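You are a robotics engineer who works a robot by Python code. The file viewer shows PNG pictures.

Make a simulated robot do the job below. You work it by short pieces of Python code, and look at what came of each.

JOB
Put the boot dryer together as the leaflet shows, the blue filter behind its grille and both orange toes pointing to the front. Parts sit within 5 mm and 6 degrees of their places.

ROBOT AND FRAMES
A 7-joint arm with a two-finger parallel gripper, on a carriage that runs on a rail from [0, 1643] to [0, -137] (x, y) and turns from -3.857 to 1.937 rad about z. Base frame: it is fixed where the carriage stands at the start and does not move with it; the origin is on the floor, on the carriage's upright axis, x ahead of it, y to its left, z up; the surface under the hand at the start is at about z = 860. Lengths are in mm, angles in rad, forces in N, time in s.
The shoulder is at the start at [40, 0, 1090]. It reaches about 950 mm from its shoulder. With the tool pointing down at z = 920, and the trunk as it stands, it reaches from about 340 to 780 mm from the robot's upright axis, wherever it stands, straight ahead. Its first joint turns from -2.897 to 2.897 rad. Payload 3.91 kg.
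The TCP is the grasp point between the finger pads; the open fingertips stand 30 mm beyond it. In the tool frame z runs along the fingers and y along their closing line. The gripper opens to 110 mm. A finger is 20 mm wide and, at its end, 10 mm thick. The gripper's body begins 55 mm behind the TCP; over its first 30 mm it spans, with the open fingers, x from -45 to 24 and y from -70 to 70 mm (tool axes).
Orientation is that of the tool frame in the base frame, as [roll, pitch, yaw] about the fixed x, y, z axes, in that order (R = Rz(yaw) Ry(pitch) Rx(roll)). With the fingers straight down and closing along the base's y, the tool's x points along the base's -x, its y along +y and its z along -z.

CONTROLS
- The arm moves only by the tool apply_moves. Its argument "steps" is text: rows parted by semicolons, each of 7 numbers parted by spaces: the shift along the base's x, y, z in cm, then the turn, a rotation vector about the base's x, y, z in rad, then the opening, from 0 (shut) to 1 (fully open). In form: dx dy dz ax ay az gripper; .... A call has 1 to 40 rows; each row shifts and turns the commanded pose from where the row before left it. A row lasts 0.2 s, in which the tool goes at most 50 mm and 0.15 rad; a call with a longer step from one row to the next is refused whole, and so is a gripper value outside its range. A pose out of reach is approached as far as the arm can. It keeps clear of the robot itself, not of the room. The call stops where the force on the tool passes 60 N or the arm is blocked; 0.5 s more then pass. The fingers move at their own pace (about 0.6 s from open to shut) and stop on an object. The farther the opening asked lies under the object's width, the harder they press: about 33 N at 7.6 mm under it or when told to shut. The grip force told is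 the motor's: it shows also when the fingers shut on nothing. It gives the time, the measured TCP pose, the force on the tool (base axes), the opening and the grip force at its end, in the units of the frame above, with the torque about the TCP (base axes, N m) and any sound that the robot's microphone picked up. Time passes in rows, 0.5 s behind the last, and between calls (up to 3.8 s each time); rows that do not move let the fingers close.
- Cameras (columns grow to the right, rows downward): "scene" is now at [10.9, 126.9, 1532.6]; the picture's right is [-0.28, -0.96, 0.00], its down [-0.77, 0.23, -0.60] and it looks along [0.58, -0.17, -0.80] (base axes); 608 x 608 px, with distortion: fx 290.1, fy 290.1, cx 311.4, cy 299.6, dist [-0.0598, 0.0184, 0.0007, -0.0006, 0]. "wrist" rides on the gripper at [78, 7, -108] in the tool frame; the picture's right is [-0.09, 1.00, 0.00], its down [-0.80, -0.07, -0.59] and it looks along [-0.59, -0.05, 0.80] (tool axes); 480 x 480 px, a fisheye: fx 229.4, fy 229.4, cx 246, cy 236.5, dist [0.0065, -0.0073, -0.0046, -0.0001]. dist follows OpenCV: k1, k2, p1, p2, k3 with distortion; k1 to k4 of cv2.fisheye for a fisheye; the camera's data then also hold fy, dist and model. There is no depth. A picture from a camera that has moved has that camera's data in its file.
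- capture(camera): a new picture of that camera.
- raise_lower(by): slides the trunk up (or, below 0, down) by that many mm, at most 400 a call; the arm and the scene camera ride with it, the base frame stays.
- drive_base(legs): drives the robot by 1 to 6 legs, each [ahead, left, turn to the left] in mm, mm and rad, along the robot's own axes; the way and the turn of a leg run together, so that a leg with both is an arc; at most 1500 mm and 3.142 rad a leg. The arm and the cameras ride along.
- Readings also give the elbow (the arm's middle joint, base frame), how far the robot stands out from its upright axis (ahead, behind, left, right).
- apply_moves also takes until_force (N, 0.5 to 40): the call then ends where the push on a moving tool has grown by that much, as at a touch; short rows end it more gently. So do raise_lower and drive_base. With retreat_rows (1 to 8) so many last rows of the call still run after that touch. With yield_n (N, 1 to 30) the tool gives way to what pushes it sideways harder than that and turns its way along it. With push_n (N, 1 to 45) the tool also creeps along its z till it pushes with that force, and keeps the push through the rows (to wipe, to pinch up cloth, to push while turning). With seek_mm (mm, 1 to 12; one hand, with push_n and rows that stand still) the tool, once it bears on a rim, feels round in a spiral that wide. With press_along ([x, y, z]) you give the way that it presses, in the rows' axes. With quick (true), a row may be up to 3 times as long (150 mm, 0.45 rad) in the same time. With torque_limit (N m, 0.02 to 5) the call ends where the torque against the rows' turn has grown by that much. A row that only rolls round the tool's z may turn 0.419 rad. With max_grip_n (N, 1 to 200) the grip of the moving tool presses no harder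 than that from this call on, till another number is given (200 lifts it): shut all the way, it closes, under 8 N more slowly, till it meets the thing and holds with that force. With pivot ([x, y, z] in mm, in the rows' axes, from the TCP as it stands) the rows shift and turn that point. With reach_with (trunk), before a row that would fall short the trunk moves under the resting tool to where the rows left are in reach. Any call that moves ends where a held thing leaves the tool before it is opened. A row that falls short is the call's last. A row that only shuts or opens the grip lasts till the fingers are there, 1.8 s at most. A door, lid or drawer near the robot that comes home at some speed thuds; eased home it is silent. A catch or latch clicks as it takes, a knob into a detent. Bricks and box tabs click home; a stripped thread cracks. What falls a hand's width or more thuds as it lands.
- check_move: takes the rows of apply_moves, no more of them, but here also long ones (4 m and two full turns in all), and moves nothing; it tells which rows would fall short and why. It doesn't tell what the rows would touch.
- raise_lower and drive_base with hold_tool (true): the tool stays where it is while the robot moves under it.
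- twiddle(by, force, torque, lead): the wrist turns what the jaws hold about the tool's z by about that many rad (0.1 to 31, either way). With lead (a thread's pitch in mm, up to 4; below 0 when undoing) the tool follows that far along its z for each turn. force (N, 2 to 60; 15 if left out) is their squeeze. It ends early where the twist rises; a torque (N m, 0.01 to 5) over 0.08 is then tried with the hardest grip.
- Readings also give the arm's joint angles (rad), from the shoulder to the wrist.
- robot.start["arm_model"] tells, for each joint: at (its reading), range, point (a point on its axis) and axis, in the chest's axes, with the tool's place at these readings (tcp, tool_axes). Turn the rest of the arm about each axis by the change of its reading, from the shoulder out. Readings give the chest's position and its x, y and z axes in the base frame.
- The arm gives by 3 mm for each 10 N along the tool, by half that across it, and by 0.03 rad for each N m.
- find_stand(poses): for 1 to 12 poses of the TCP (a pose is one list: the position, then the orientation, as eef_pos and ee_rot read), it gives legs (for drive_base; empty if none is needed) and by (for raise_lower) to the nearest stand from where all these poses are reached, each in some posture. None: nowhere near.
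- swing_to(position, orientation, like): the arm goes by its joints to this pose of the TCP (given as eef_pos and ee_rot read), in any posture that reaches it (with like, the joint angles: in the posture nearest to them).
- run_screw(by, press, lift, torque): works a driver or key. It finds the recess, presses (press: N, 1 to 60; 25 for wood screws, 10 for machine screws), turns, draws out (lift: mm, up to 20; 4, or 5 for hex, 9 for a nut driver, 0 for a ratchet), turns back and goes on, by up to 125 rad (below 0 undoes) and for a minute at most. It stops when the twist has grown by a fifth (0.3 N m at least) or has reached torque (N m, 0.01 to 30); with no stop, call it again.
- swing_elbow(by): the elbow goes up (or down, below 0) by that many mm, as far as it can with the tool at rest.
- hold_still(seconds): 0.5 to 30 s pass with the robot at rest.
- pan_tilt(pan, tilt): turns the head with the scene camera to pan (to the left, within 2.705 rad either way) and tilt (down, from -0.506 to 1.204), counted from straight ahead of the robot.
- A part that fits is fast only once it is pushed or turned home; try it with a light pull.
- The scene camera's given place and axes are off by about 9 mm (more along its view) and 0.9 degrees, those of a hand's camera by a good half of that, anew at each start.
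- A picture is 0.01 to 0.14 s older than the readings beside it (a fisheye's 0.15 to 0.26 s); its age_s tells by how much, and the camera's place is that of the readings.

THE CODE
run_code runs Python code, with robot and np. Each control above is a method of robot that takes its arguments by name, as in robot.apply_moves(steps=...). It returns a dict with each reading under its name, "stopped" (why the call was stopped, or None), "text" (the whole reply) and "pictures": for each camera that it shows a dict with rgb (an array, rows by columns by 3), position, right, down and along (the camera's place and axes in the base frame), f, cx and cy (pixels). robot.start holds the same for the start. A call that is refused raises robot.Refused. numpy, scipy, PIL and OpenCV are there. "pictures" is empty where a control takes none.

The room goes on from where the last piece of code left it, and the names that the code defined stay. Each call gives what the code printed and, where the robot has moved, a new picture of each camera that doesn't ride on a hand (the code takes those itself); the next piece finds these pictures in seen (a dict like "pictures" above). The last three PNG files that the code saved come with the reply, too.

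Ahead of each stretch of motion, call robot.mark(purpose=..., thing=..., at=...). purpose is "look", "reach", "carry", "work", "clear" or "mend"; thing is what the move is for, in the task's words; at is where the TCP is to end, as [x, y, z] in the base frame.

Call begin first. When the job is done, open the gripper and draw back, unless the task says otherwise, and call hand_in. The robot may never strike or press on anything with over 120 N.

Request:
begin()

```text
The code runs in /workdir/runs/start0.
time_s: 0.0
eef_pos: [513.1, 129.2, 1138.9]
ee_rot: [-3.141, 0.0, 3.142]
ft_force: [-0.7, -0.6, 0.1]
ft_torque: [0.01, 0.01, -0.01]
gripper_width: 109.9
finger_force: 0.0
joint angles: [0.183, 0.323, 0.562, 1.672, -0.183, 1.199, 0.422]
elbow: [193.7, -7.7, 1443.1]
trunk travel left (down, up): [-535.0, 55.0]
robot x, y, heading: [-1.0, -0.8, -0.0]
stands out: [565.0, 209.0, 1853.0, 347.0]
chest position: [0.2, -0.1, 1089.3]
chest axes: [[1.0, 0.0, 0.0], [0.0, 1.0, 0.0], [0.0, 0.0, 1.0]]
head pan, tilt: [-0.286, 0.927]
at 0 s; pictures: scene
```

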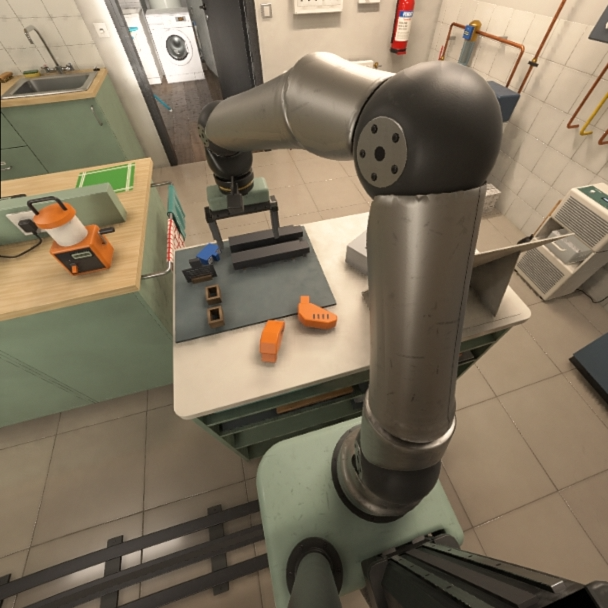

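```python
from PIL import Image
import cv2, os
print(robot.start.keys())
print(robot.start['arm_model'])
s=robot.capture(camera='scene'); w=robot.capture(camera='wrist')
print(w['text'])
S0=s['pictures']['scene']; W0=w['pictures']['wrist']
print({k:v for k,v in S0.items() if k!='rgb'})
print({k:v for k,v in W0.items() if k!='rgb'})
def save(p,name,box=None,sc=2):
    im=Image.fromarray(p['rgb'] if isinstance(p,dict) else p)
    if box: im=im.crop(box)
    im=im.resize((int(im.width*sc),int(im.height*sc)),Image.BICUBIC); im.save(name)
save(S0,'s.png',(160,190,540,430),3.5)
save(W0,'w.png',None,2.2)
```

```text
dict_keys(['stopped', 'text', 'time_s', 'eef_pos', 'ee_rot', 'ft_force', 'ft_torque', 'gripper_width', 'finger_force', 'joint angles', 'elbow', 'trunk travel left (down, up)', 'robot x, y, heading', 'stands out', 'chest position', 'chest axes', 'head pan, tilt', 'pictures', 'arm_model'])
{'at': [0.18378, 0.32271, 0.56217, 1.67255, -0.18239, 1.19887, 0.42185], 'range': [[-2.86234, 2.86234], [-1.46608, 2.05949], [-2.56563, 2.56563], [0.03491, 2.56563], [-2.86234, 2.86234], [-2.00713, 2.00713], [-3.00197, 3.00197]], 'point': [[40.0, 0.0, -160.0], [40.0, 0.0, 0.0], [75.6, -6.6, 108.1], [192.0, -7.8, 350.2], [305.1, 35.4, 343.0], [513.2, 128.8, 254.1], [513.2, 128.8, 184.1]], 'axis': [[0.0, 0.0, -1.0], [0.1827, 0.9832, 0.0], [0.3119, -0.058, 0.9484], [-0.3424, 0.9242, 0.1691], [0.85, 0.3814, -0.3633], [-0.4093, 0.9124, 0.0], [0.0001, 0.0001, -1.0]], 'slides': [False, False, False, False, False, False, False], 'tcp': [513.2, 128.8, 49.1], 'tool_axes': [[-1.0, 0.0001, -0.0001], [0.0001, 1.0, 0.0001], [0.0001, 0.0001, -1.0]]}
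taken
{'position': array([  10.9,  126.9, 1532.6]), 'right': array([-0.2826, -0.9592,  0.    ]), 'down': array([-0.7671,  0.226 , -0.6004]), 'along': array([ 0.5759, -0.1697, -0.7997]), 'f': 290.1, 'cx': 311.4, 'cy': 299.6, 'fy': 290.1, 'dist': array([-0.0598,  0.0184,  0.0007, -0.0006,  0.    ]), 'model': 'radial', 'age_s': 0.02}
{'position': array([ 436.1,  135.9, 1247.7]), 'right': array([ 8.89e-02,  9.96e-01, -7.00e-04]), 'down': array([ 0.8012, -0.0711,  0.5941]), 'along': array([ 0.5917, -0.0533, -0.8044]), 'f': 229.4, 'cx': 246.0, 'cy': 236.5, 'fy': 229.4, 'dist': array([ 0.0065, -0.0073, -0.0046, -0.0001]), 'model': 'fisheye', 'age_s': 0.241}
at 0 s; pictures: s.png, w.png
```

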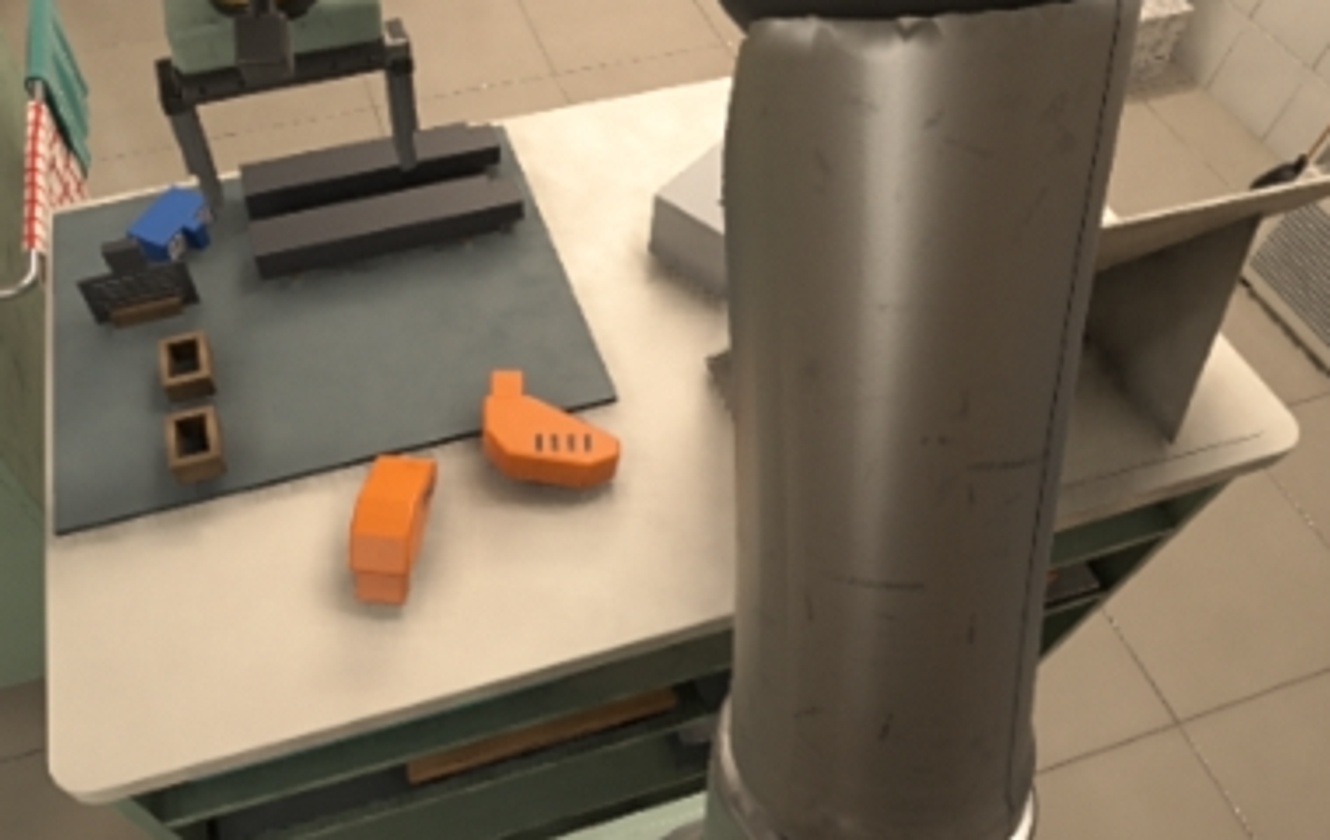

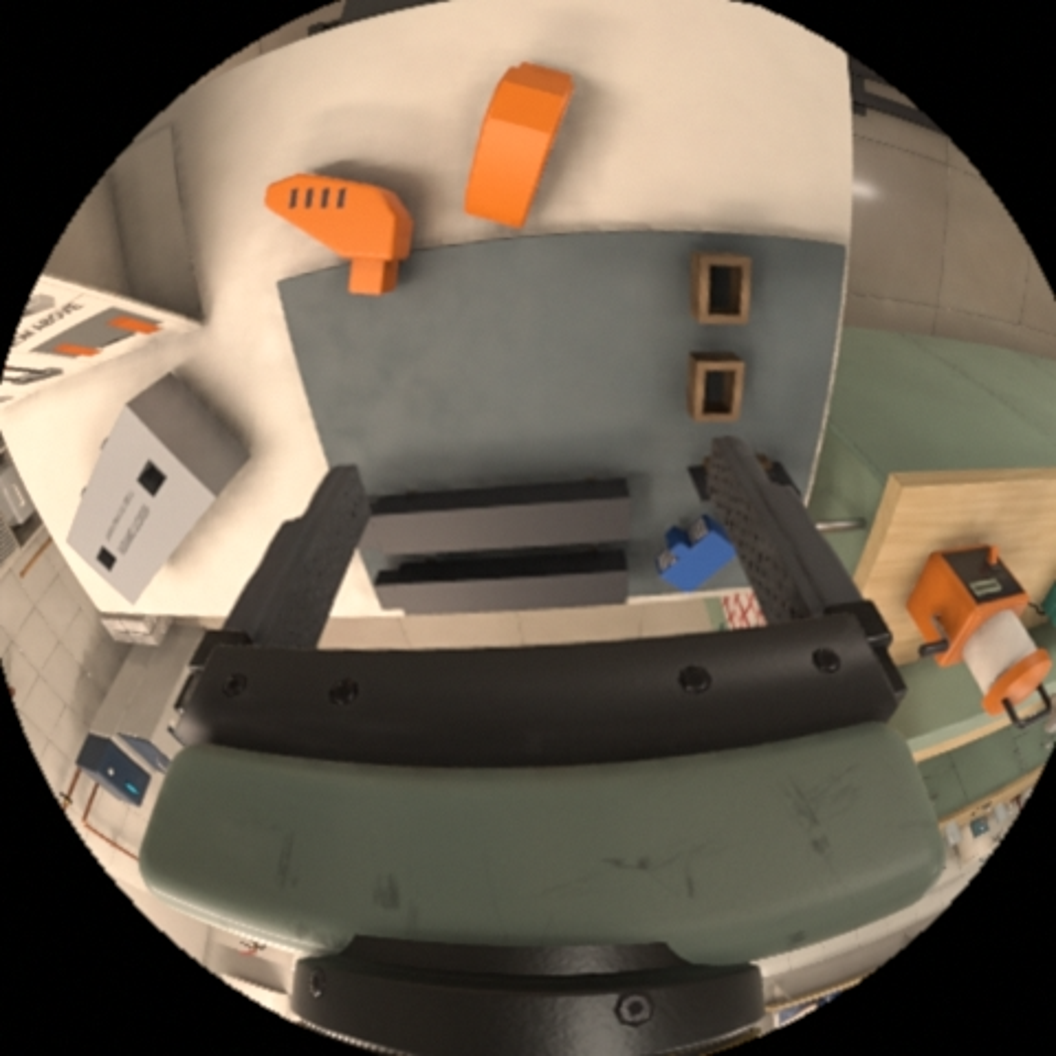

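```python
from scipy.spatial.transform import Rotation as Rot
from PIL import ImageDraw
def camR(p): return np.array([p['right'],p['down'],p['along']]).T
def proj(p,P):
    P=np.asarray(P,float); sh=P.shape[:-1]
    Q=(P.reshape(-1,3)-p['position'])@camR(p)
    d=p['dist']
    if p['model']=='fisheye':
        r=np.hypot(Q[:,0],Q[:,1]); th=np.arctan2(r,Q[:,2])
        td=th*(1+d[0]*th**2+d[1]*th**4+d[2]*th**6+d[3]*th**8)
        td=np.where(th>1.5,10,td)
        x=Q[:,0]/np.maximum(r,1e-9)*td; y=Q[:,1]/np.maximum(r,1e-9)*td
    else:
        z=np.maximum(Q[:,2],1e-3); a=Q[:,0]/z; b=Q[:,1]/z; r2=a*a+b*b
        k=1+d[0]*r2+d[1]*r2**2+d[4]*r2**3
        x=a*k+2*d[2]*a*b+d[3]*(r2+2*a*a); y=b*k+d[2]*(r2+2*b*b)+2*d[3]*a*b
    return np.stack([p['f']*x+p['cx'],p['fy']*y+p['cy']],-1).reshape(*sh,2)
def ray(p,uv):
    uv=np.asarray(uv,float).reshape(-1,1,2)
    K=np.array([[p['f'],0,p['cx']],[0,p['fy'],p['cy']],[0,0,1]])
    if p['model']=='fisheye':
        x=(uv[:,0,0]-p['cx'])/p['f']; y=(uv[:,0,1]-p['cy'])/p['fy']; td=np.hypot(x,y); th=td.copy(); d=p['dist']
        for i in range(30): th=td/(1+d[0]*th**2+d[1]*th**4+d[2]*th**6+d[3]*th**8)
        s=np.sin(th)/np.maximum(td,1e-9); v=np.stack([x*s,y*s,np.cos(th)],-1)
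    else:
        n=cv2.undistortPoints(uv,K,np.array(p['dist'])).reshape(-1,2); v=np.c_[n,np.ones(len(n))]
    v=v@camR(p).T
    return v/np.linalg.norm(v,axis=1,keepdims=True)
def onz(p,uv,z):
    v=ray(p,uv); t=(z-p['position'][2])/v[:,2]
    return np.squeeze(p['position']+v*t[:,None])
def tri(obs):
    A=np.zeros((3,3)); b=np.zeros(3)
    for p,uv in obs:
        v=ray(p,uv)[0]; M=np.eye(3)-np.outer(v,v); A+=M; b+=M@p['position']
    X=np.linalg.solve(A,b)
    return X,[np.round(proj(p,X)-np.array(uv),1) for p,uv in obs]
def ortho(p,z,x0,x1,y0,y1,s,name,grid=50):
    # picture: up = +x, left = +y
    xs=np.arange(x1,x0,-1/s); ys=np.arange(y1,y0,-1/s)
    X,Y=np.meshgrid(xs,ys,indexing='ij')
    uv=proj(p,np.stack([X,Y,np.full_like(X,z)],-1)).astype(np.float32)
    im=Image.fromarray(cv2.remap(p['rgb'],uv[...,0],uv[...,1],cv2.INTER_CUBIC))
    d=ImageDraw.Draw(im,'RGBA')
    if grid:
        for x in np.arange(np.ceil(x0/grid)*grid,x1,grid):
            d.line([(0,(x1-x)*s),(im.width,(x1-x)*s)],fill=(0,255,255,70)); d.text((2,(x1-x)*s),str(int(x)),fill=(255,0,0,255))
        for y in np.arange(np.ceil(y0/grid)*grid,y1,grid):
            d.line([((y1-y)*s,0),((y1-y)*s,im.height)],fill=(0,255,255,70)); d.text(((y1-y)*s+2,2),str(int(y)),fill=(255,0,0,255))
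    im.save(name); return im
def view(p,target,fov,name,n=900,up=(0,0,1)):
    a=np.array(target,float)-p['position']; a/=np.linalg.norm(a)
    r=np.cross(a,up); r/=np.linalg.norm(r); dn=np.cross(a,r)
    f=n/2/np.tan(np.radians(fov/2))
    u,v=np.meshgrid(np.arange(n)-n/2,np.arange(n)-n/2)
    P=p['position']+100*(a+u[...,None]/f*r+v[...,None]/f*dn)
    uv=proj(p,P).astype(np.float32)
    im=cv2.remap(p['rgb'],uv[...,0],uv[...,1],cv2.INTER_CUBIC)
    if name: Image.fromarray(im).save(name)
    return dict(rgb=im,position=p['position'],right=r,down=dn,along=a,f=f,fy=f,cx=n/2,cy=n/2,dist=np.zeros(5),model='radial')
def cap(cam='wrist',n=4):
    ps=[robot.capture(camera=cam)['pictures'][cam] for i in range(n)]
    p=dict(ps[-1]); p['rgb']=np.mean([q['rgb'].astype(float) for q in ps],0).round().astype(np.uint8); return p
ortho(W0,860,200,800,-500,400,1.4,'a.png')
ortho(S0,860,200,800,-500,400,1.4,'b.png')
view(W0,[430,-300,940],50,'c.png')
```

```text
at 0 s; pictures: a.png, b.png, c.png
```

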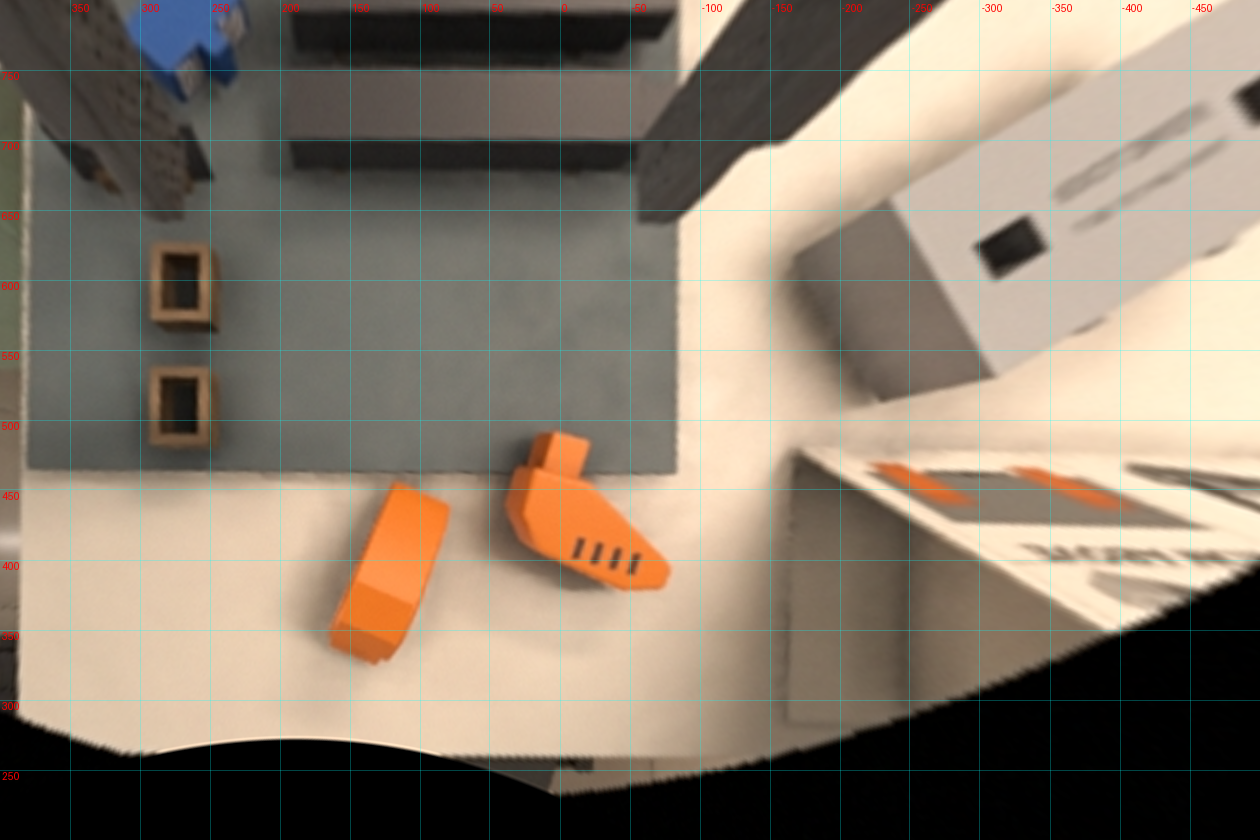

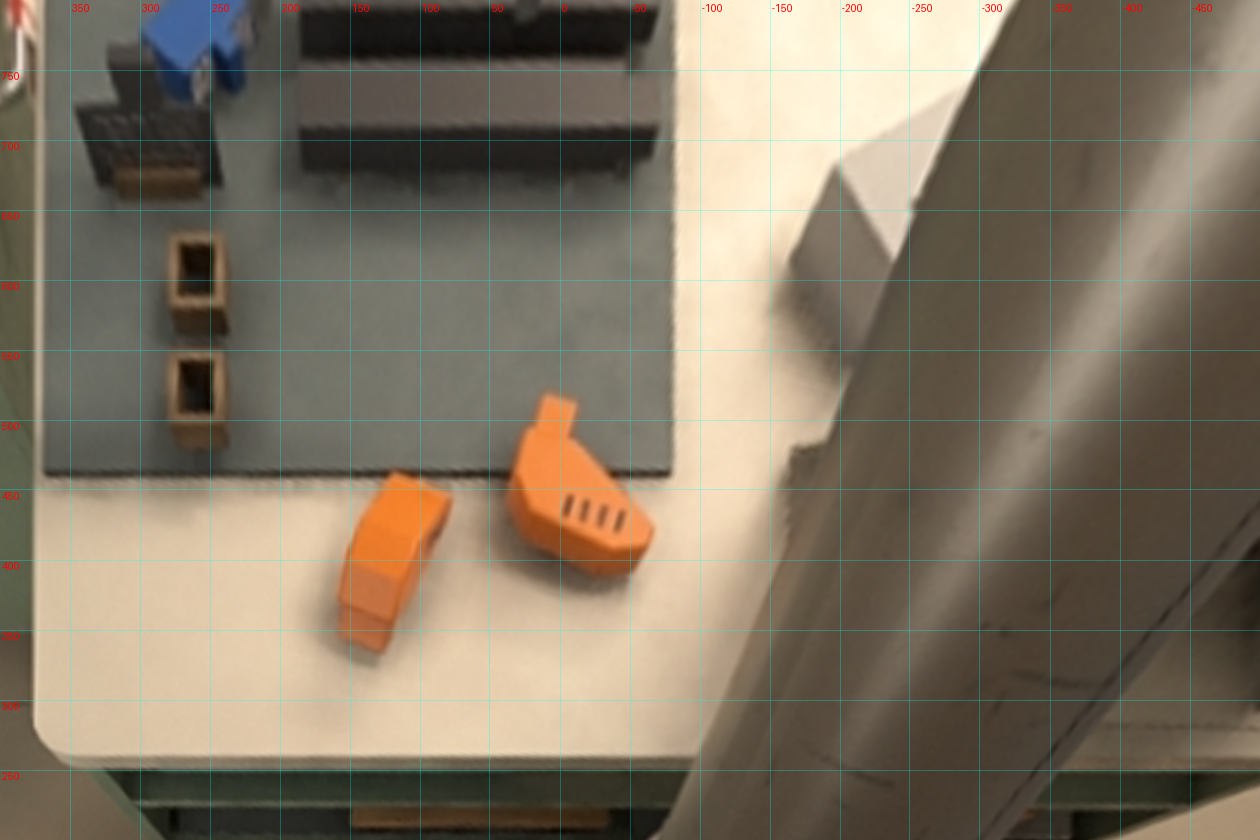

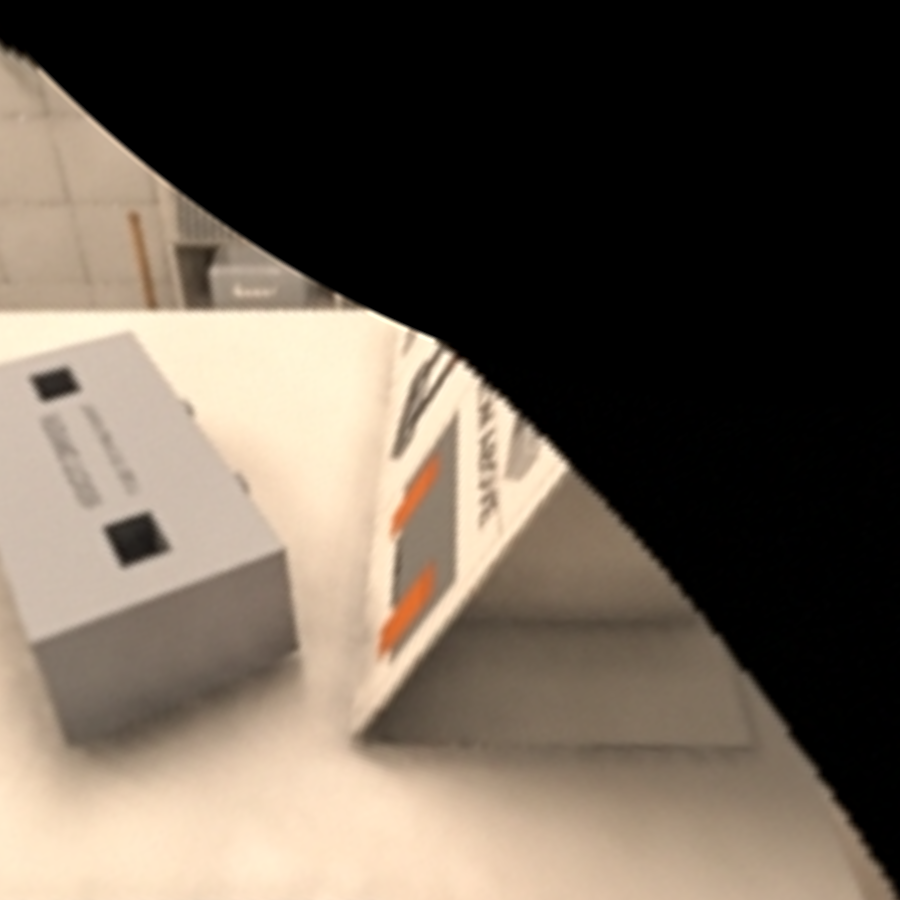

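```python
S0=cap('scene',8); W0=cap('wrist',8)
save(S0,'a.png',(170,230,250,335),10)
view(W0,[720,270,880],35,'b.png')
save(S0,'c.png',(440,180,608,350),6)
```

```text
at 0 s; pictures: a.png, b.png, c.png
```

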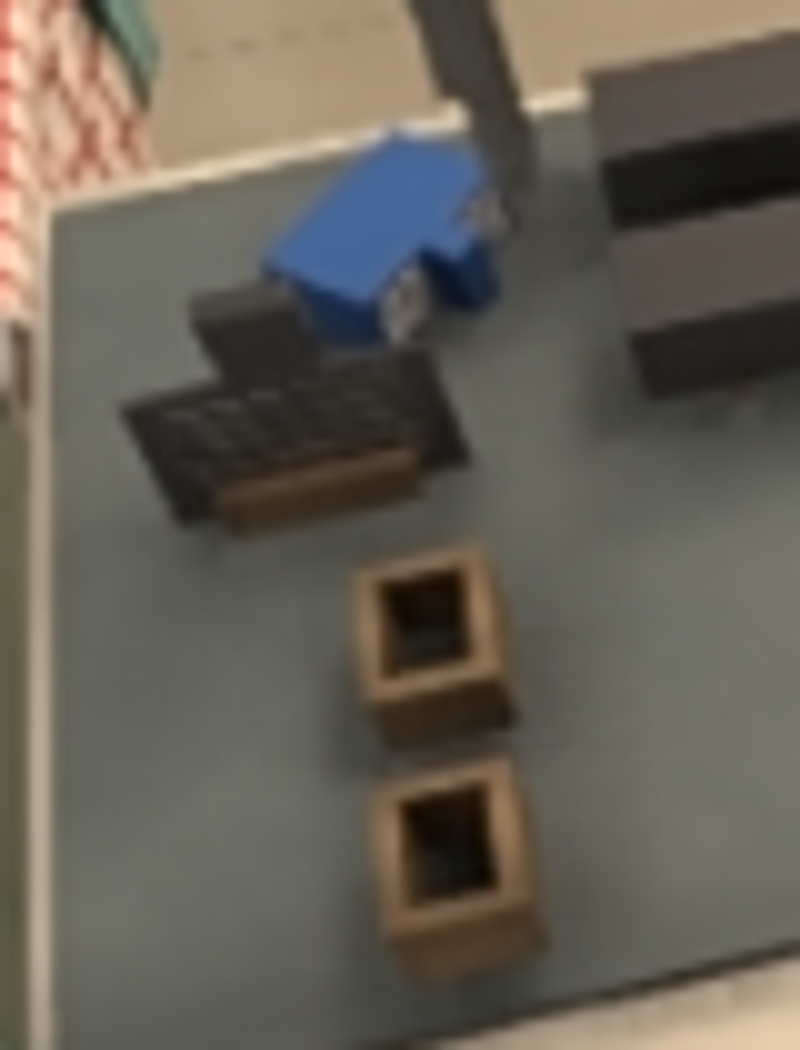

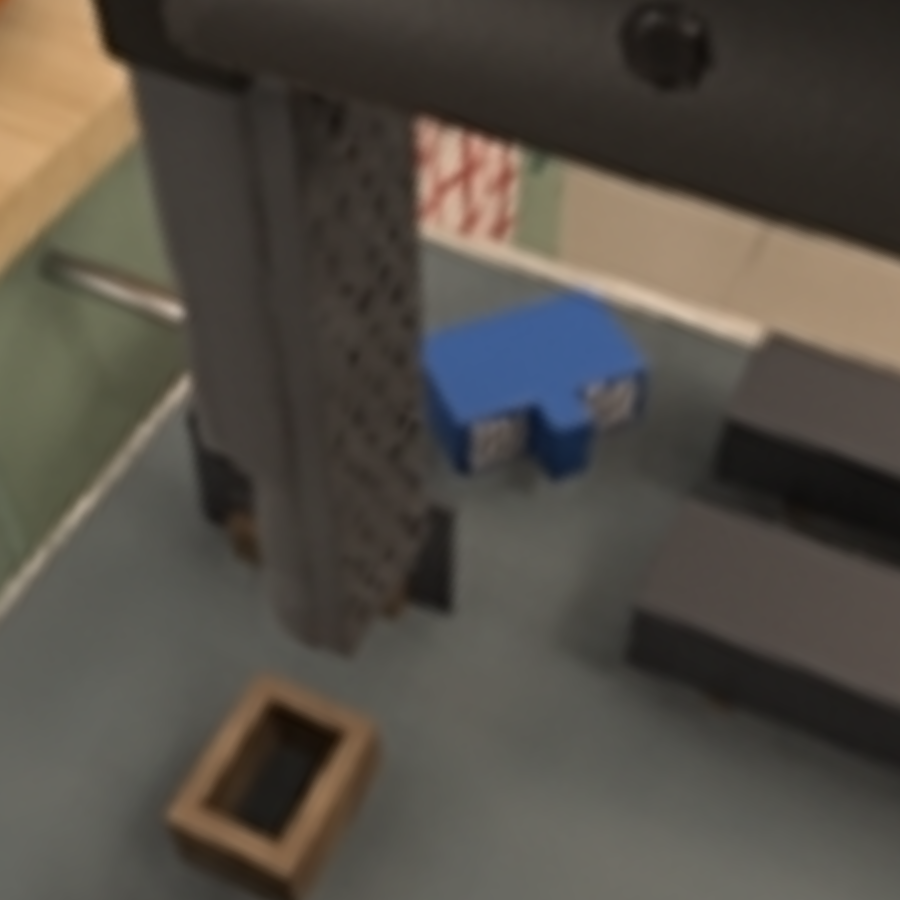

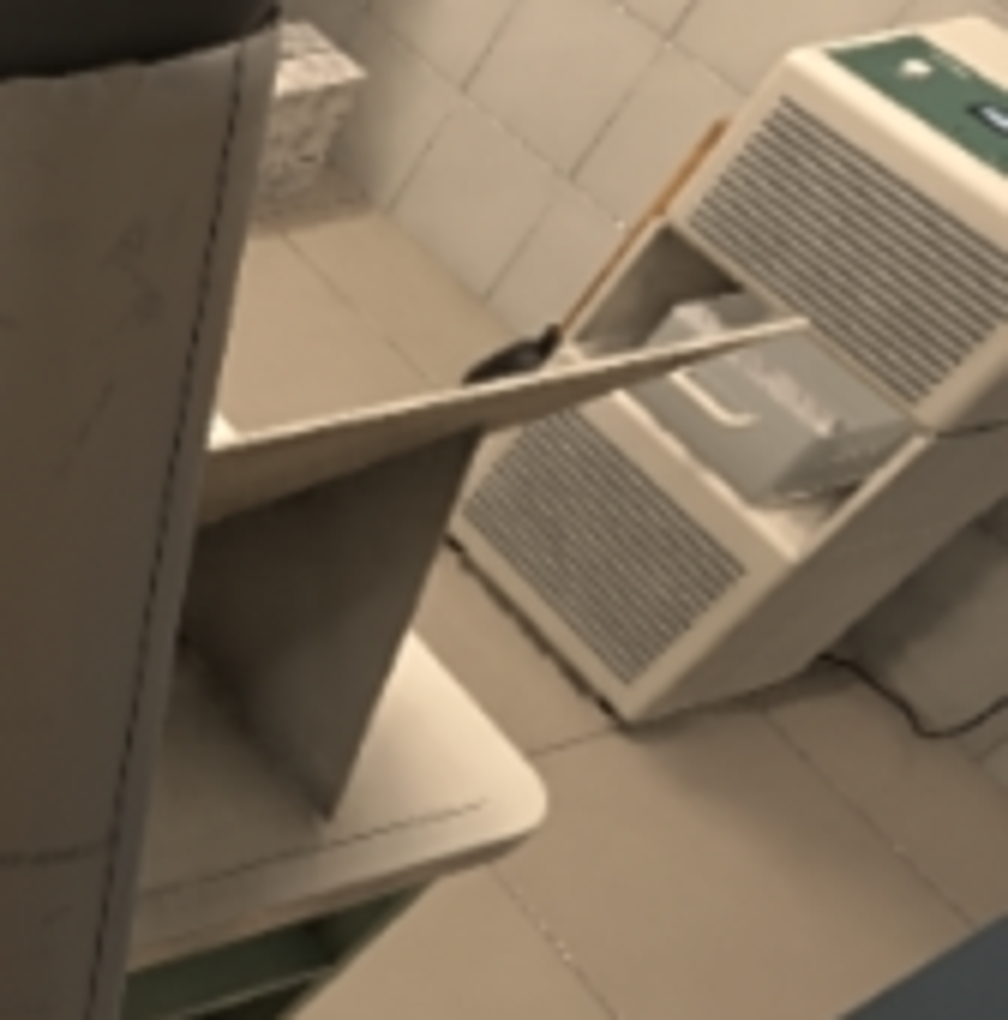

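```python
c=onz(S0,(521,313.5),862); print('plate corner',c)
v=ray(S0,(574.3,233.2))[0]; print('top corner',S0['position']+v*(c[1]-S0['position'][1])/v[1])
print('table corner',onz(S0,(531,313),860), onz(S0,(509,285),860))
# base corners
print('base top corner',tri([(S0,(160+655/3.5-.5,190+196/3.5-.5)),(W0,(217/2.2-.5,497/2.2-.5))]))
for uv in [(217,497),(127,405),(67,540),(133,602),(151,477),(106,557)]:
    print(uv,onz(W0,np.array(uv)/2.2-.5,925))
AM=robot.start['arm_model']
q0=np.array(AM['at']); PT=np.array(AM['point']); AX=np.array(AM['axis']); AX/=np.linalg.norm(AX,axis=1,keepdims=True); RNG=np.array(AM['range'])
def fk(q,chest=(0,0,1089.3),CA=np.eye(3)):
    R=np.eye(3); t=np.zeros(3); pts=[]; axs=[]
    for i in range(7):
        pts.append(R@PT[i]+t); axs.append(R@AX[i])
        Ri=Rot.from_rotvec(AX[i]*(q[i]-q0[i])).as_matrix(); ti=PT[i]-Ri@PT[i]
        t=R@ti+t; R=R@Ri
    tcp=R@np.array(AM['tcp'])+t; TR=R@np.array(AM['tool_axes']).T
    return CA@tcp+chest, CA@TR, np.array(pts)@CA.T+chest, np.array(axs)@CA.T
print(fk(np.zeros(7)))
print(robot.start['text'])
```

```text
plate corner [ 276.31652884 -578.62706741  862.        ]
top corner [ 317.81072431 -578.62706741 1123.65942096]
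table corner [ 269.93953226 -610.98019903  860.        ] [ 376.85116976 -619.21411452  860.        ]
base top corner (array([ 615.98324334, -164.27694833,  929.05116852]), [array([ 0.3, -0.9]), array([ 0.7, -1.3])])
(217, 497) [ 620.99166851 -171.46597394  925.        ]
(127, 405) [ 515.88630518 -234.75405003  925.        ]
(67, 540) [ 650.33663664 -465.07900382  925.        ]
(133, 602) [ 752.25802246 -401.35016443  925.        ]
(151, 477) [ 589.99442735 -244.18534453  925.        ]
(106, 557) [ 679.91029487 -397.18929417  925.        ]
(array([ 3.99917844e+01, -3.72546553e-02,  2.03431038e+03]), array([[ 1.00000000e+00,  1.08299652e-04,  5.29590030e-05],
       [-1.08307749e-04,  1.00000000e+00, -3.59438884e-05],
       [-5.29528957e-05,  3.59481528e-05,  1.00000001e+00]]), array([[ 4.00000000e+01,  0.00000000e+00,  9.29300000e+02],
       [ 4.00000000e+01,  0.00000000e+00,  1.08930000e+03],
       [ 4.00550202e+01,  1.50024953e-02,  1.20330231e+03],
       [ 7.78144015e+01, -1.29580255e-02,  1.46926667e+03],
       [ 3.99846703e+01, -3.45771099e-02,  1.58449948e+03],
       [ 3.99581789e+01, -1.28612311e-02,  1.82931038e+03],
       [ 3.99711377e+01, -1.88994189e-02,  1.89931038e+03]]), array([[ 0.00000000e+00,  0.00000000e+00, -1.00000000e+00],
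       [-5.37399330e-05,  9.99999999e-01,  0.00000000e+00],
       [ 9.69408068e-05, -4.14612720e-05,  9.99999994e-01],
       [-5.42904271e-05,  9.99999998e-01,  1.77475594e-05],
       [ 7.54747505e-05, -1.89291544e-06,  9.99999997e-01],
       [ 4.49771260e-05,  9.99999995e-01,  8.62514993e-05],
       [ 5.29590025e-05, -3.59438881e-05,  9.99999998e-01]]))
time_s: 0.0
eef_pos: [513.1, 129.2, 1138.9]
ee_rot: [-3.141, 0.0, 3.142]
ft_force: [-0.7, -0.6, 0.1]
ft_torque: [0.01, 0.01, -0.01]
gripper_width: 109.9
finger_force: 0.0
joint angles: [0.183, 0.323, 0.562, 1.672, -0.183, 1.199, 0.422]
elbow: [193.7, -7.7, 1443.1]
trunk travel left (down, up): [-535.0, 55.0]
robot x, y, heading: [-1.0, -0.8, -0.0]
stands out: [565.0, 209.0, 1853.0, 347.0]
chest position: [0.2, -0.1, 1089.3]
chest axes: [[1.0, 0.0, 0.0], [0.0, 1.0, 0.0], [0.0, 0.0, 1.0]]
head pan, tilt: [-0.286, 0.927]
at 0 s; pictures: none, as the robot has not moved
```

```python
from scipy.spatial.transform import Slerp
from scipy.optimize import least_squares
LAST=robot.start
def cur():
    return np.array(LAST['eef_pos'],float), Rot.from_euler('xyz',LAST['ee_rot']).as_matrix()
RD=np.diag([-1.,1,-1])
def Rz(d): return Rot.from_euler('z',d,degrees=True).as_matrix()
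def Ry(d): return Rot.from_euler('y',d,degrees=True).as_matrix()
def Rx(d): return Rot.from_euler('x',d,degrees=True).as_matrix()
p_,R_=cur()
CAM_T=R_.T@(W0['position']-p_); CAM_R=R_.T@camR(W0); print(CAM_T,CAM_R)
def wcam(p,R,base=W0):
    c=dict(base); M=R@CAM_R; c.update(position=np.array(p)+R@CAM_T,right=M[:,0],down=M[:,1],along=M[:,2]); return c
GRIP=1.0
def path(wps,start=None,vmax=42,wmax=0.13,blend=40,ease=True):
    """wps: list of (pos,R or None,grip or None); returns poses per row, corners rounded"""
    p,R=start if start is not None else cur(); g=GRIP
    K=[(np.array(p,float),R,g)]
    for w in wps:
        K.append((np.array(w[0],float), K[-1][1] if len(w)<2 or w[1] is None else w[1], K[-1][2] if len(w)<3 or w[2] is None else w[2]))
    T=[0]
    for a,b in zip(K,K[1:]):
        T.append(T[-1]+max(np.linalg.norm(b[0]-a[0])/vmax,Rot.from_matrix(b[1]@a[1].T).magnitude()/wmax,1e-3))
    T=np.array(T); sl=Slerp(T,Rot.from_matrix([k[1] for k in K])); PP=np.array([k[0] for k in K])
    def at(t):
        t=min(max(t,0),T[-1])
        return np.array([np.interp(t,T,PP[:,i]) for i in range(3)]), sl(t), np.interp(t,T,[k[2] for k in K])
    def atb(t):
        for i in range(1,len(T)-1):
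            h=min(blend/vmax,(T[i]-T[i-1])/2,(T[i+1]-T[i])/2)
            if abs(t-T[i])<h:
                s=(t-T[i]+h)/(2*h); A=at(T[i]-h+s*h); B=at(T[i]+s*h)
                return A[0]*(1-s)+B[0]*s, Rot.from_rotvec((B[1]*A[1].inv()).as_rotvec()*s)*A[1], at(t)[2]
        return at(t)
    n=int(np.ceil(T[-1]+(1.0 if ease else 0)-1e-6)); n=max(n,1)
    wts=np.ones(n)
    if ease and n>2: wts[0]=wts[-1]=0.5
    ts=np.cumsum(wts)/wts.sum()*T[-1]
    return [(K[0][0],Rot.from_matrix(K[0][1]),K[0][2])]+[atb(t) for t in ts]
def rows(P):
    out=[]
    for a,b in zip(P,P[1:]):
        d=(b[0]-a[0])/10; r=(b[1]*a[1].inv()).as_rotvec()
        out.append('%.4f %.4f %.4f %.5f %.5f %.5f %.4f'%(*d,*r,b[2]))
    return out
def show(r):
    print({k:r.get(k) for k in ['stopped','time_s','eef_pos','ee_rot','ft_force','ft_torque','gripper_width','finger_force','joint angles','elbow','chest position']})
    known=('time_s','eef_pos','ee_rot','ft_force:','ft_torque:','gripper_width','finger_force','joint angles','elbow','trunk travel','robot x, y','stands out','chest ','head pan')
    ex=[l for l in r['text'].split('\n') if not l.startswith(known)]
    if ex: print('  TEXT:',ex)
def do(steps,**kw):
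    global LAST,GRIP
    if not isinstance(steps,str): steps='; '.join(steps)
    r=robot.apply_moves(steps=steps,**kw); LAST=r; GRIP=float(steps.split()[-1]); show(r); return r
def go(wps,pk={},**kw):
    rs=rows(path(wps,**pk))
    for i in range(0,len(rs),40):
        r=do(rs[i:i+40],**kw)
        if r['stopped']: break
    return r
def chk(wps,pk={}):
    rs=rows(path(wps,**pk)); print(len(rs),'rows'); r=robot.check_move(steps='; '.join(rs[:40])); print(r['text']); return r
LEAF=np.array([[478,-165,862],[478,-579,862],[318,-579,1124],[318,-165,1124]],float)
BASE=np.array([[619,-169,928],[515,-232,928],[648,-460,928],[749,-397,928]],float)
def preview(p,R):
    c=wcam(p,R); im=Image.fromarray(W0['rgb']); d=ImageDraw.Draw(im)
    for poly,col in((LEAF,'red'),(BASE,'blue')):
        pts=np.concatenate([np.linspace(poly[i],poly[(i+1)%4],20) for i in range(4)])
        d.line([tuple(x) for x in proj(c,pts)],fill=col,width=2)
    return np.array(im)
ims=[]
for C,yaw,tx,ty in [((620,-300,1250),-90,30,0),((620,-330,1230),-100,35,0),((620,-260,1260),-135,20,15),((600,-350,1250),-170,0,25),((640,-300,1240),-75,35,0),((640,-280,1230),-110,35,10)]:
    R=Rz(yaw)@Ry(-ty)@Rx(-tx)@RD; p=np.array(C)-R@CAM_T; print(p.round(),R[:,2].round(2)); ims.append(preview(p,R))
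Image.fromarray(np.vstack([np.hstack(ims[:3]),np.hstack(ims[3:])])).save('a.png')
```

```text
[  76.99726439    6.66688323 -108.80397026] [[-8.93057096e-02 -8.01170971e-01 -5.91678239e-01]
 [ 9.95963944e-01 -7.17784430e-02 -5.30642825e-02]
 [ 1.09738447e-04 -5.94057565e-01  8.04431590e-01]]
[ 560. -377. 1159.] [-0.5  -0.   -0.87]
[ 540. -394. 1145.] [-0.56  0.1  -0.82]
[ 518. -300. 1183.] [-0.41  0.07 -0.91]
[ 485. -364. 1184.] [-0.42 -0.07 -0.91]
[ 594. -392. 1155.] [-0.55 -0.15 -0.82]
[ 545. -342. 1159.] [-0.59  0.06 -0.81]
at 0 s; pictures: a.png
```

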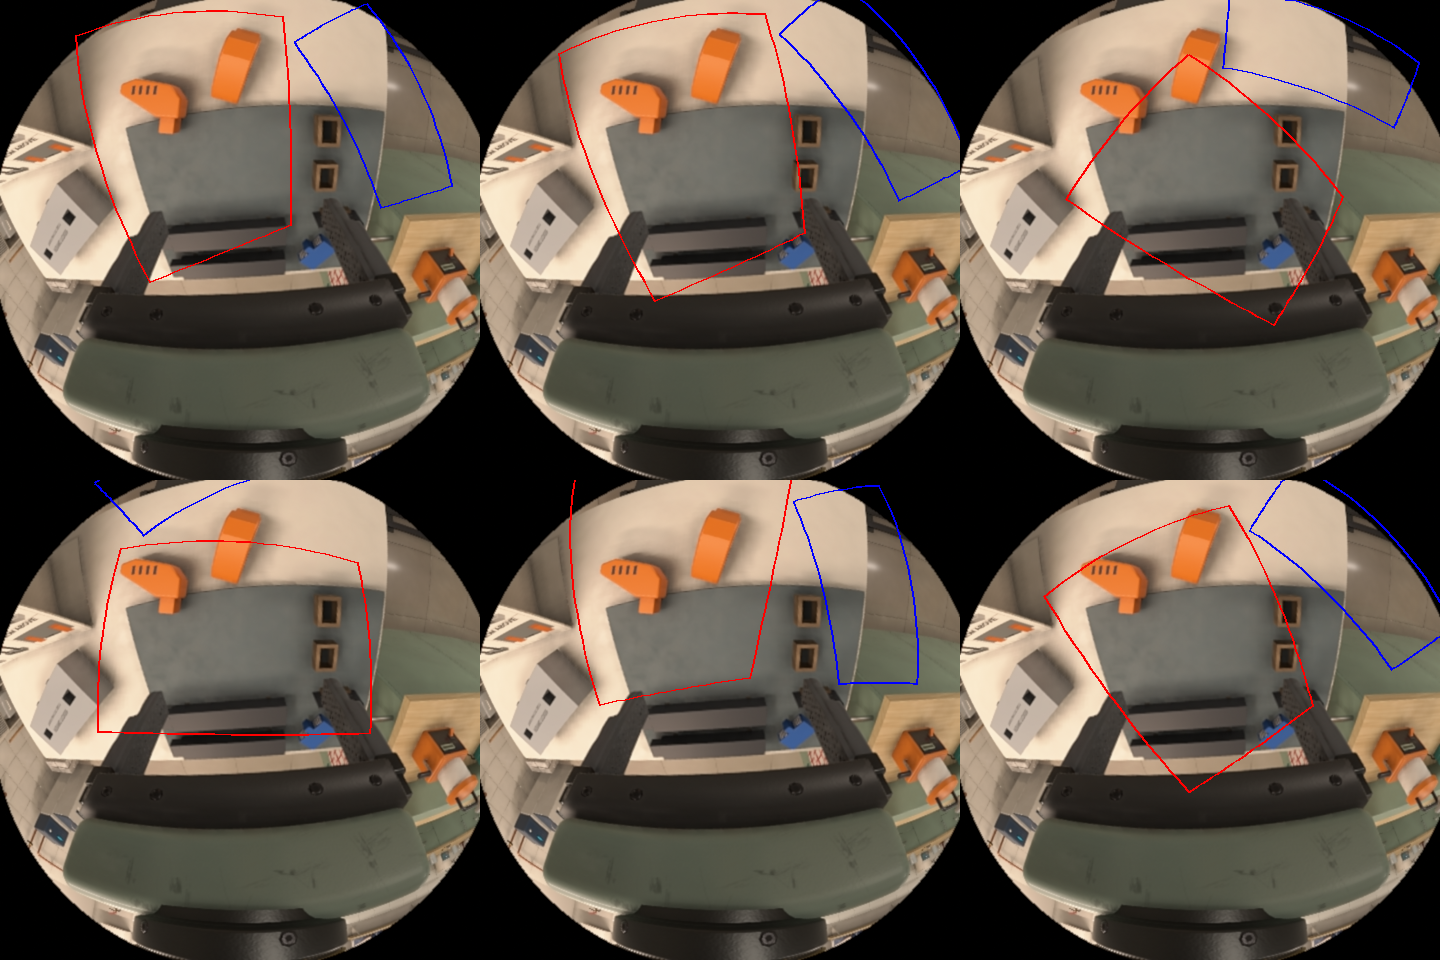

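```python
R=Rz(-98)@Rx(-29)@RD; p=np.array([615,-300,1250])-R@CAM_T
Image.fromarray(preview(p,R)).save('a.png')
r=chk([(p,R,1)]); print(r.keys())
def ik(p,R,qs,chest=(0,0,1089.3),CA=np.eye(3),w=0.5):
    def f(q):
        a,b,_,_=fk(q,chest,CA)
        return np.r_[(a-p),300*Rot.from_matrix(b@R.T).as_rotvec(),w*(q-qs)]
    s=least_squares(f,np.clip(qs,RNG[:,0]+1e-3,RNG[:,1]-1e-3),bounds=(RNG[:,0],RNG[:,1]))
    return s.x,np.linalg.norm(s.fun[:6])
q,e=ik(p,R,q0); print(q.round(2),e,fk(q)[2].round())
```

```text
15 rows
would fall short: row 14, 15 (row 14: joint 6 at its end (1 is at the shoulder); short by 24.0 mm and 0.087 rad; no clear posture reaches the last pose from here; it does with the tool turned by [-0.07, -0.524, 0.0] rad about the base axes; with reach_with the robot looks for a place from which the rows are in reach)
dict_keys(['stopped', 'text', 'would fall short', 'pictures'])
[ 0.47  0.96 -0.33  0.58 -0.    2.01  0.99] 24.468329519375843 [[  40.    0.  929.]
 [  40.    0. 1089.]
 [ 124.  -42. 1154.]
 [ 331. -160. 1277.]
 [ 428. -220. 1319.]
 [ 623. -367. 1332.]
 [ 592. -365. 1270.]]
at 0 s; pictures: scene, a.png
```

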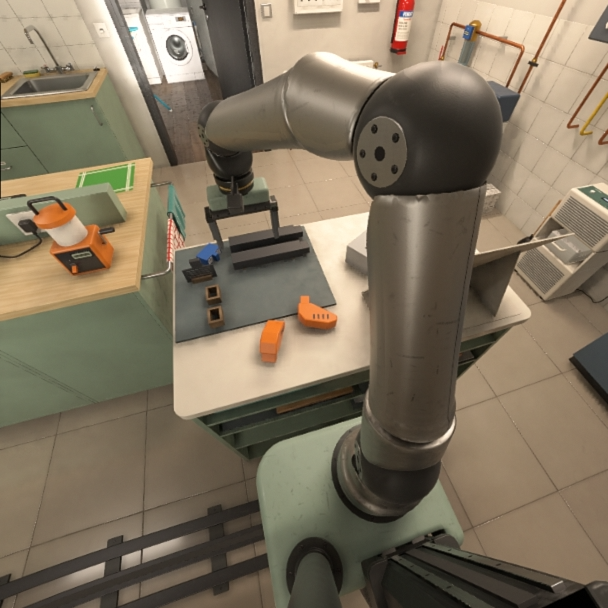

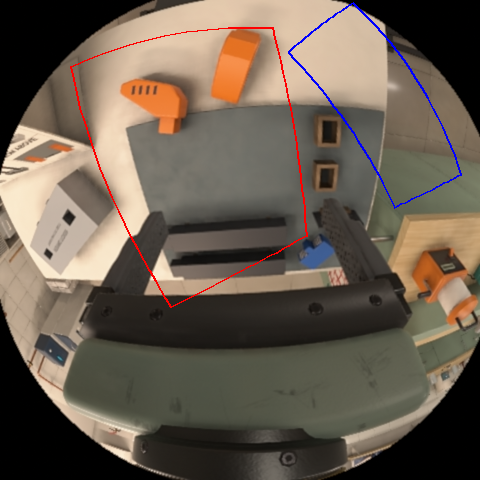

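```python
mask=np.zeros((480,480),np.uint8)
cv2.circle(mask,(246,236),240,1,-1)
cv2.fillPoly(mask,[np.array([[0,300],[95,288],[128,236],[152,210],[168,215],[168,240],[148,292],[348,285],[322,215],[325,197],[345,200],[392,270],[480,300],[480,480],[0,480]])],0)
mask[:2]=0
from scipy.ndimage import distance_transform_edt as edt, map_coordinates as mc
big=np.pad(mask,300); SD=edt(big)-edt(1-big)
LP=np.concatenate([np.linspace(LEAF[i],LEAF[(i+1)%4],10) for i in range(4)])
def leafdist(P):
    P=np.atleast_2d(P); o=LEAF[0]; a=LEAF[1]-o; b=LEAF[3]-o
    s=np.clip((P-o)@a/(a@a),0,1); t=np.clip((P-o)@b/(b@b),0,1)
    return np.linalg.norm(P-(o+s[:,None]*a+t[:,None]*b),axis=1)
def linkpts(q,chest=(0,0,1089.3),CA=np.eye(3)):
    t,R,P,A=fk(q,chest,CA); return np.concatenate([np.linspace(P[i],P[i+1],8) for i in range(1,6)])
from scipy.optimize import minimize
def cost(q):
    t,R,P,A=fk(q); c=wcam(t,R); uv=proj(c,LP)
    sd=mc(SD,[uv[:,1]+300,uv[:,0]+300],order=1,mode='nearest')
    area=cv2.contourArea(uv.astype(np.float32)); x,y=uv.T; area=abs(np.dot(x,np.roll(y,1))-np.dot(y,np.roll(x,1)))/2
    ub=proj(c,BASE); sb=mc(SD,[ub[:,1]+300,ub[:,0]+300],order=1,mode='nearest')
    return -np.sqrt(area)/10+0.02*np.sum(np.minimum(sd-4,0)**2)+0.0005*np.sum(np.minimum(sb,0)**2)+0.3*np.sum((q-q0)**2)+0.01*min(leafdist(linkpts(q)).min()-150,0)**2+0.01*min(leafdist(t)[0]-150,0)**2
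ims=[];cands=[]
for q7 in (0.9,1.5,2.1):
    s=minimize(cost,[0.47,0.8,0,0.9,0,1.85,q7],bounds=list(zip(RNG[:,0]+.08,RNG[:,1]-.08)),method='SLSQP')
    t,R,P,A=fk(s.x); print(s.fun,s.x.round(2),t.round(),R[:,2].round(2),wcam(t,R)['position'].round(),leafdist(linkpts(s.x)).min()); ims.append(preview(t,R)); cands.append((t,R))
    chk([(t,R,1)])
Image.fromarray(np.hstack(ims)).save('a.png')
```

```text
-17.5779413877502 [ 0.46  0.34  0.28  1.63 -0.55  1.45  0.46] [ 474. -200. 1156.] [-0.29 -0.39 -0.87] [ 441. -114. 1252.] 246.1269463613498
9 rows
every row is in reach
-18.84636200283834 [ 0.58  0.34 -0.08  1.41 -0.22  1.35  1.81] [ 441. -354. 1208.] [-0.11 -0.22 -0.97] [ 514. -286. 1297.] 255.39475548973238
20 rows
every row is in reach
-18.84375562367455 [ 0.58  0.35 -0.07  1.4  -0.22  1.36  1.81] [ 441. -354. 1208.] [-0.11 -0.21 -0.97] [ 514. -286. 1297.] 255.6273997937927
20 rows
every row is in reach
at 0 s; pictures: scene, a.png
```

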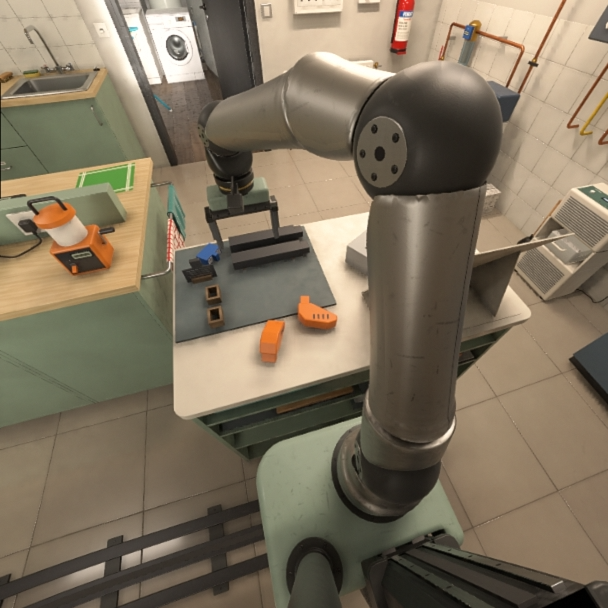

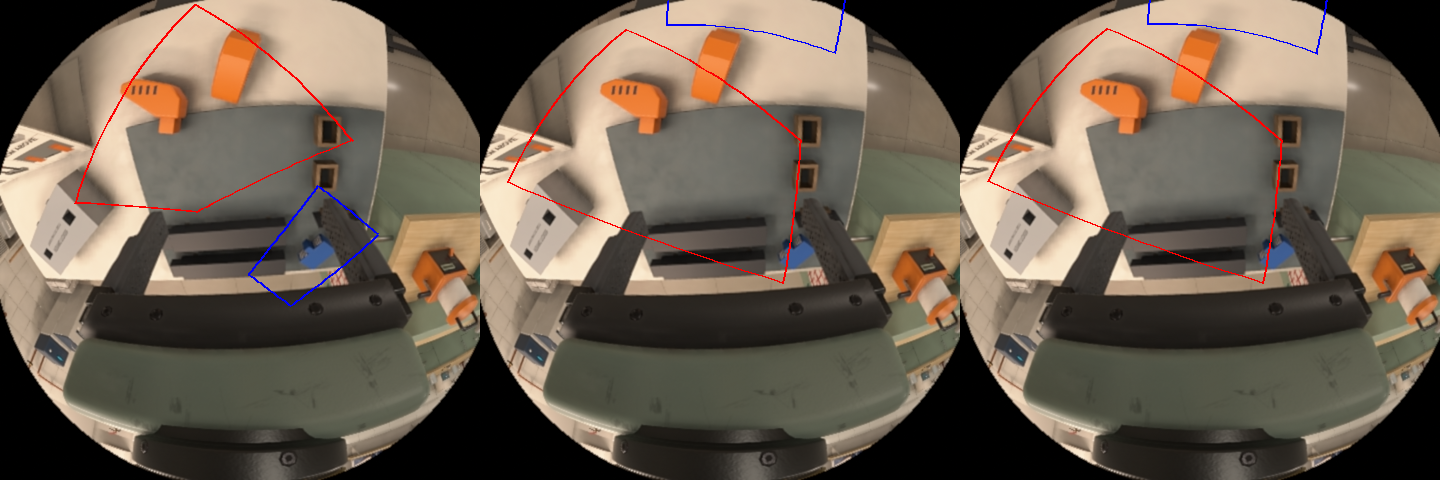

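```python
ims=[];cands=[]
for C,yaw,tx,ty in [((545,-290,1270),-90,18,5),((545,-290,1255),-105,20,8),((560,-290,1250),-110,22,8)]:
    R=Rz(yaw)@Ry(-ty)@Rx(-tx)@RD; p=np.array(C)-R@CAM_T; q,e=ik(p,R,q0); print(p.round(),R[:,2].round(2),q.round(2),e,leafdist(linkpts(q)).min(),leafdist(p)); ims.append(preview(p,R)); cands.append((p,R))
Image.fromarray(np.hstack(ims)).save('a.png')
```

```text
[ 505. -376. 1176.] [-0.31 -0.08 -0.95] [ 0.62  0.71  0.06  0.91 -0.28  1.73  0.99] 0.0027827645514835494 203.25278585178285 [186.55945355]
[ 480. -366. 1167.] [-0.36 -0.04 -0.93] [ 0.61  0.67 -0.01  1.03 -0.24  1.73  1.24] 0.0022178015276427855 215.09715999517076 [160.24330216]
[ 485. -358. 1163.] [-0.4   0.01 -0.92] [ 0.59  0.71 -0.01  0.97 -0.22  1.8   1.33] 0.0025701265020761487 204.27846602705452 [163.11252513]
at 0 s; pictures: a.png
```

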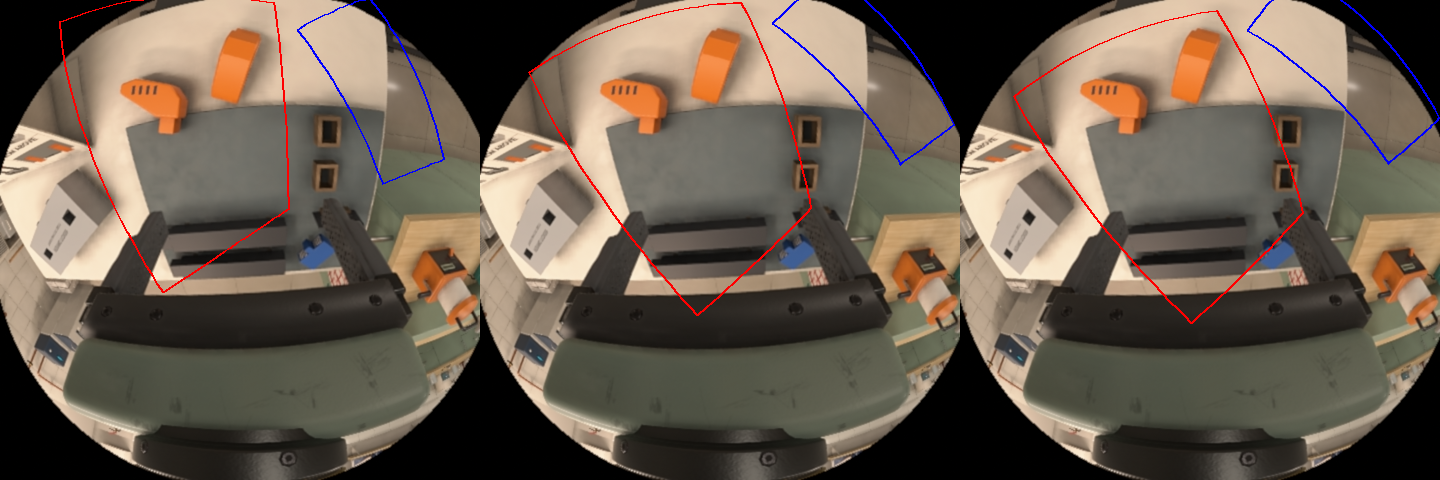

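```python
def mk(x):
    R=Rz(x[3])@Ry(-x[5])@Rx(-x[4])@RD; return np.array(x[:3])-R@CAM_T,R
def cost2(x):
    t,R=mk(x); c=wcam(t,R); uv=proj(c,LP)
    sd=mc(SD,[uv[:,1]+300,uv[:,0]+300],order=1,mode='nearest')
    ub=proj(c,BASE); sb=mc(SD,[ub[:,1]+300,ub[:,0]+300],order=1,mode='nearest')
    return np.sum(np.minimum(sd-2,0)**2)+0.1*np.sum(np.minimum(sb-5,0)**2)+0.01*np.sum((x[:3]-[560,-300,1260])**2)+0.05*(x[3]+85)**2+max(x[4]-24,0)**2*5
s=minimize(cost2,[560,-280,1270,-85,22,8],method='Nelder-Mead',options=dict(maxiter=3000)); print(s.x,s.fun)
p,R=mk(s.x); q,e=ik(p,R,q0); print(p.round(),q.round(2),e,leafdist(linkpts(q)).min(),leafdist(p)); Image.fromarray(preview(p,R)).save('a.png'); chk([(p,R,1)])
```

```text
[ 592.39317019 -252.77417003 1307.10597447  -97.26456047   23.99567317
    7.12349472] 84.29455785177338
[ 531. -334. 1221.] [ 0.36  0.84 -0.44  0.63 -0.    2.01  1.  ] 5.060981099865922 173.10879335704624 [232.42856149]
15 rows
would fall short: row 15 (row 15: joint 6 at its end (1 is at the shoulder); short by 7.0 mm and 0.017 rad; the last pose is in reach with the trunk moved by 50.0 mm; with reach_with the robot looks for a place from which the rows are in reach)
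at 0 s; pictures: scene, a.png
```

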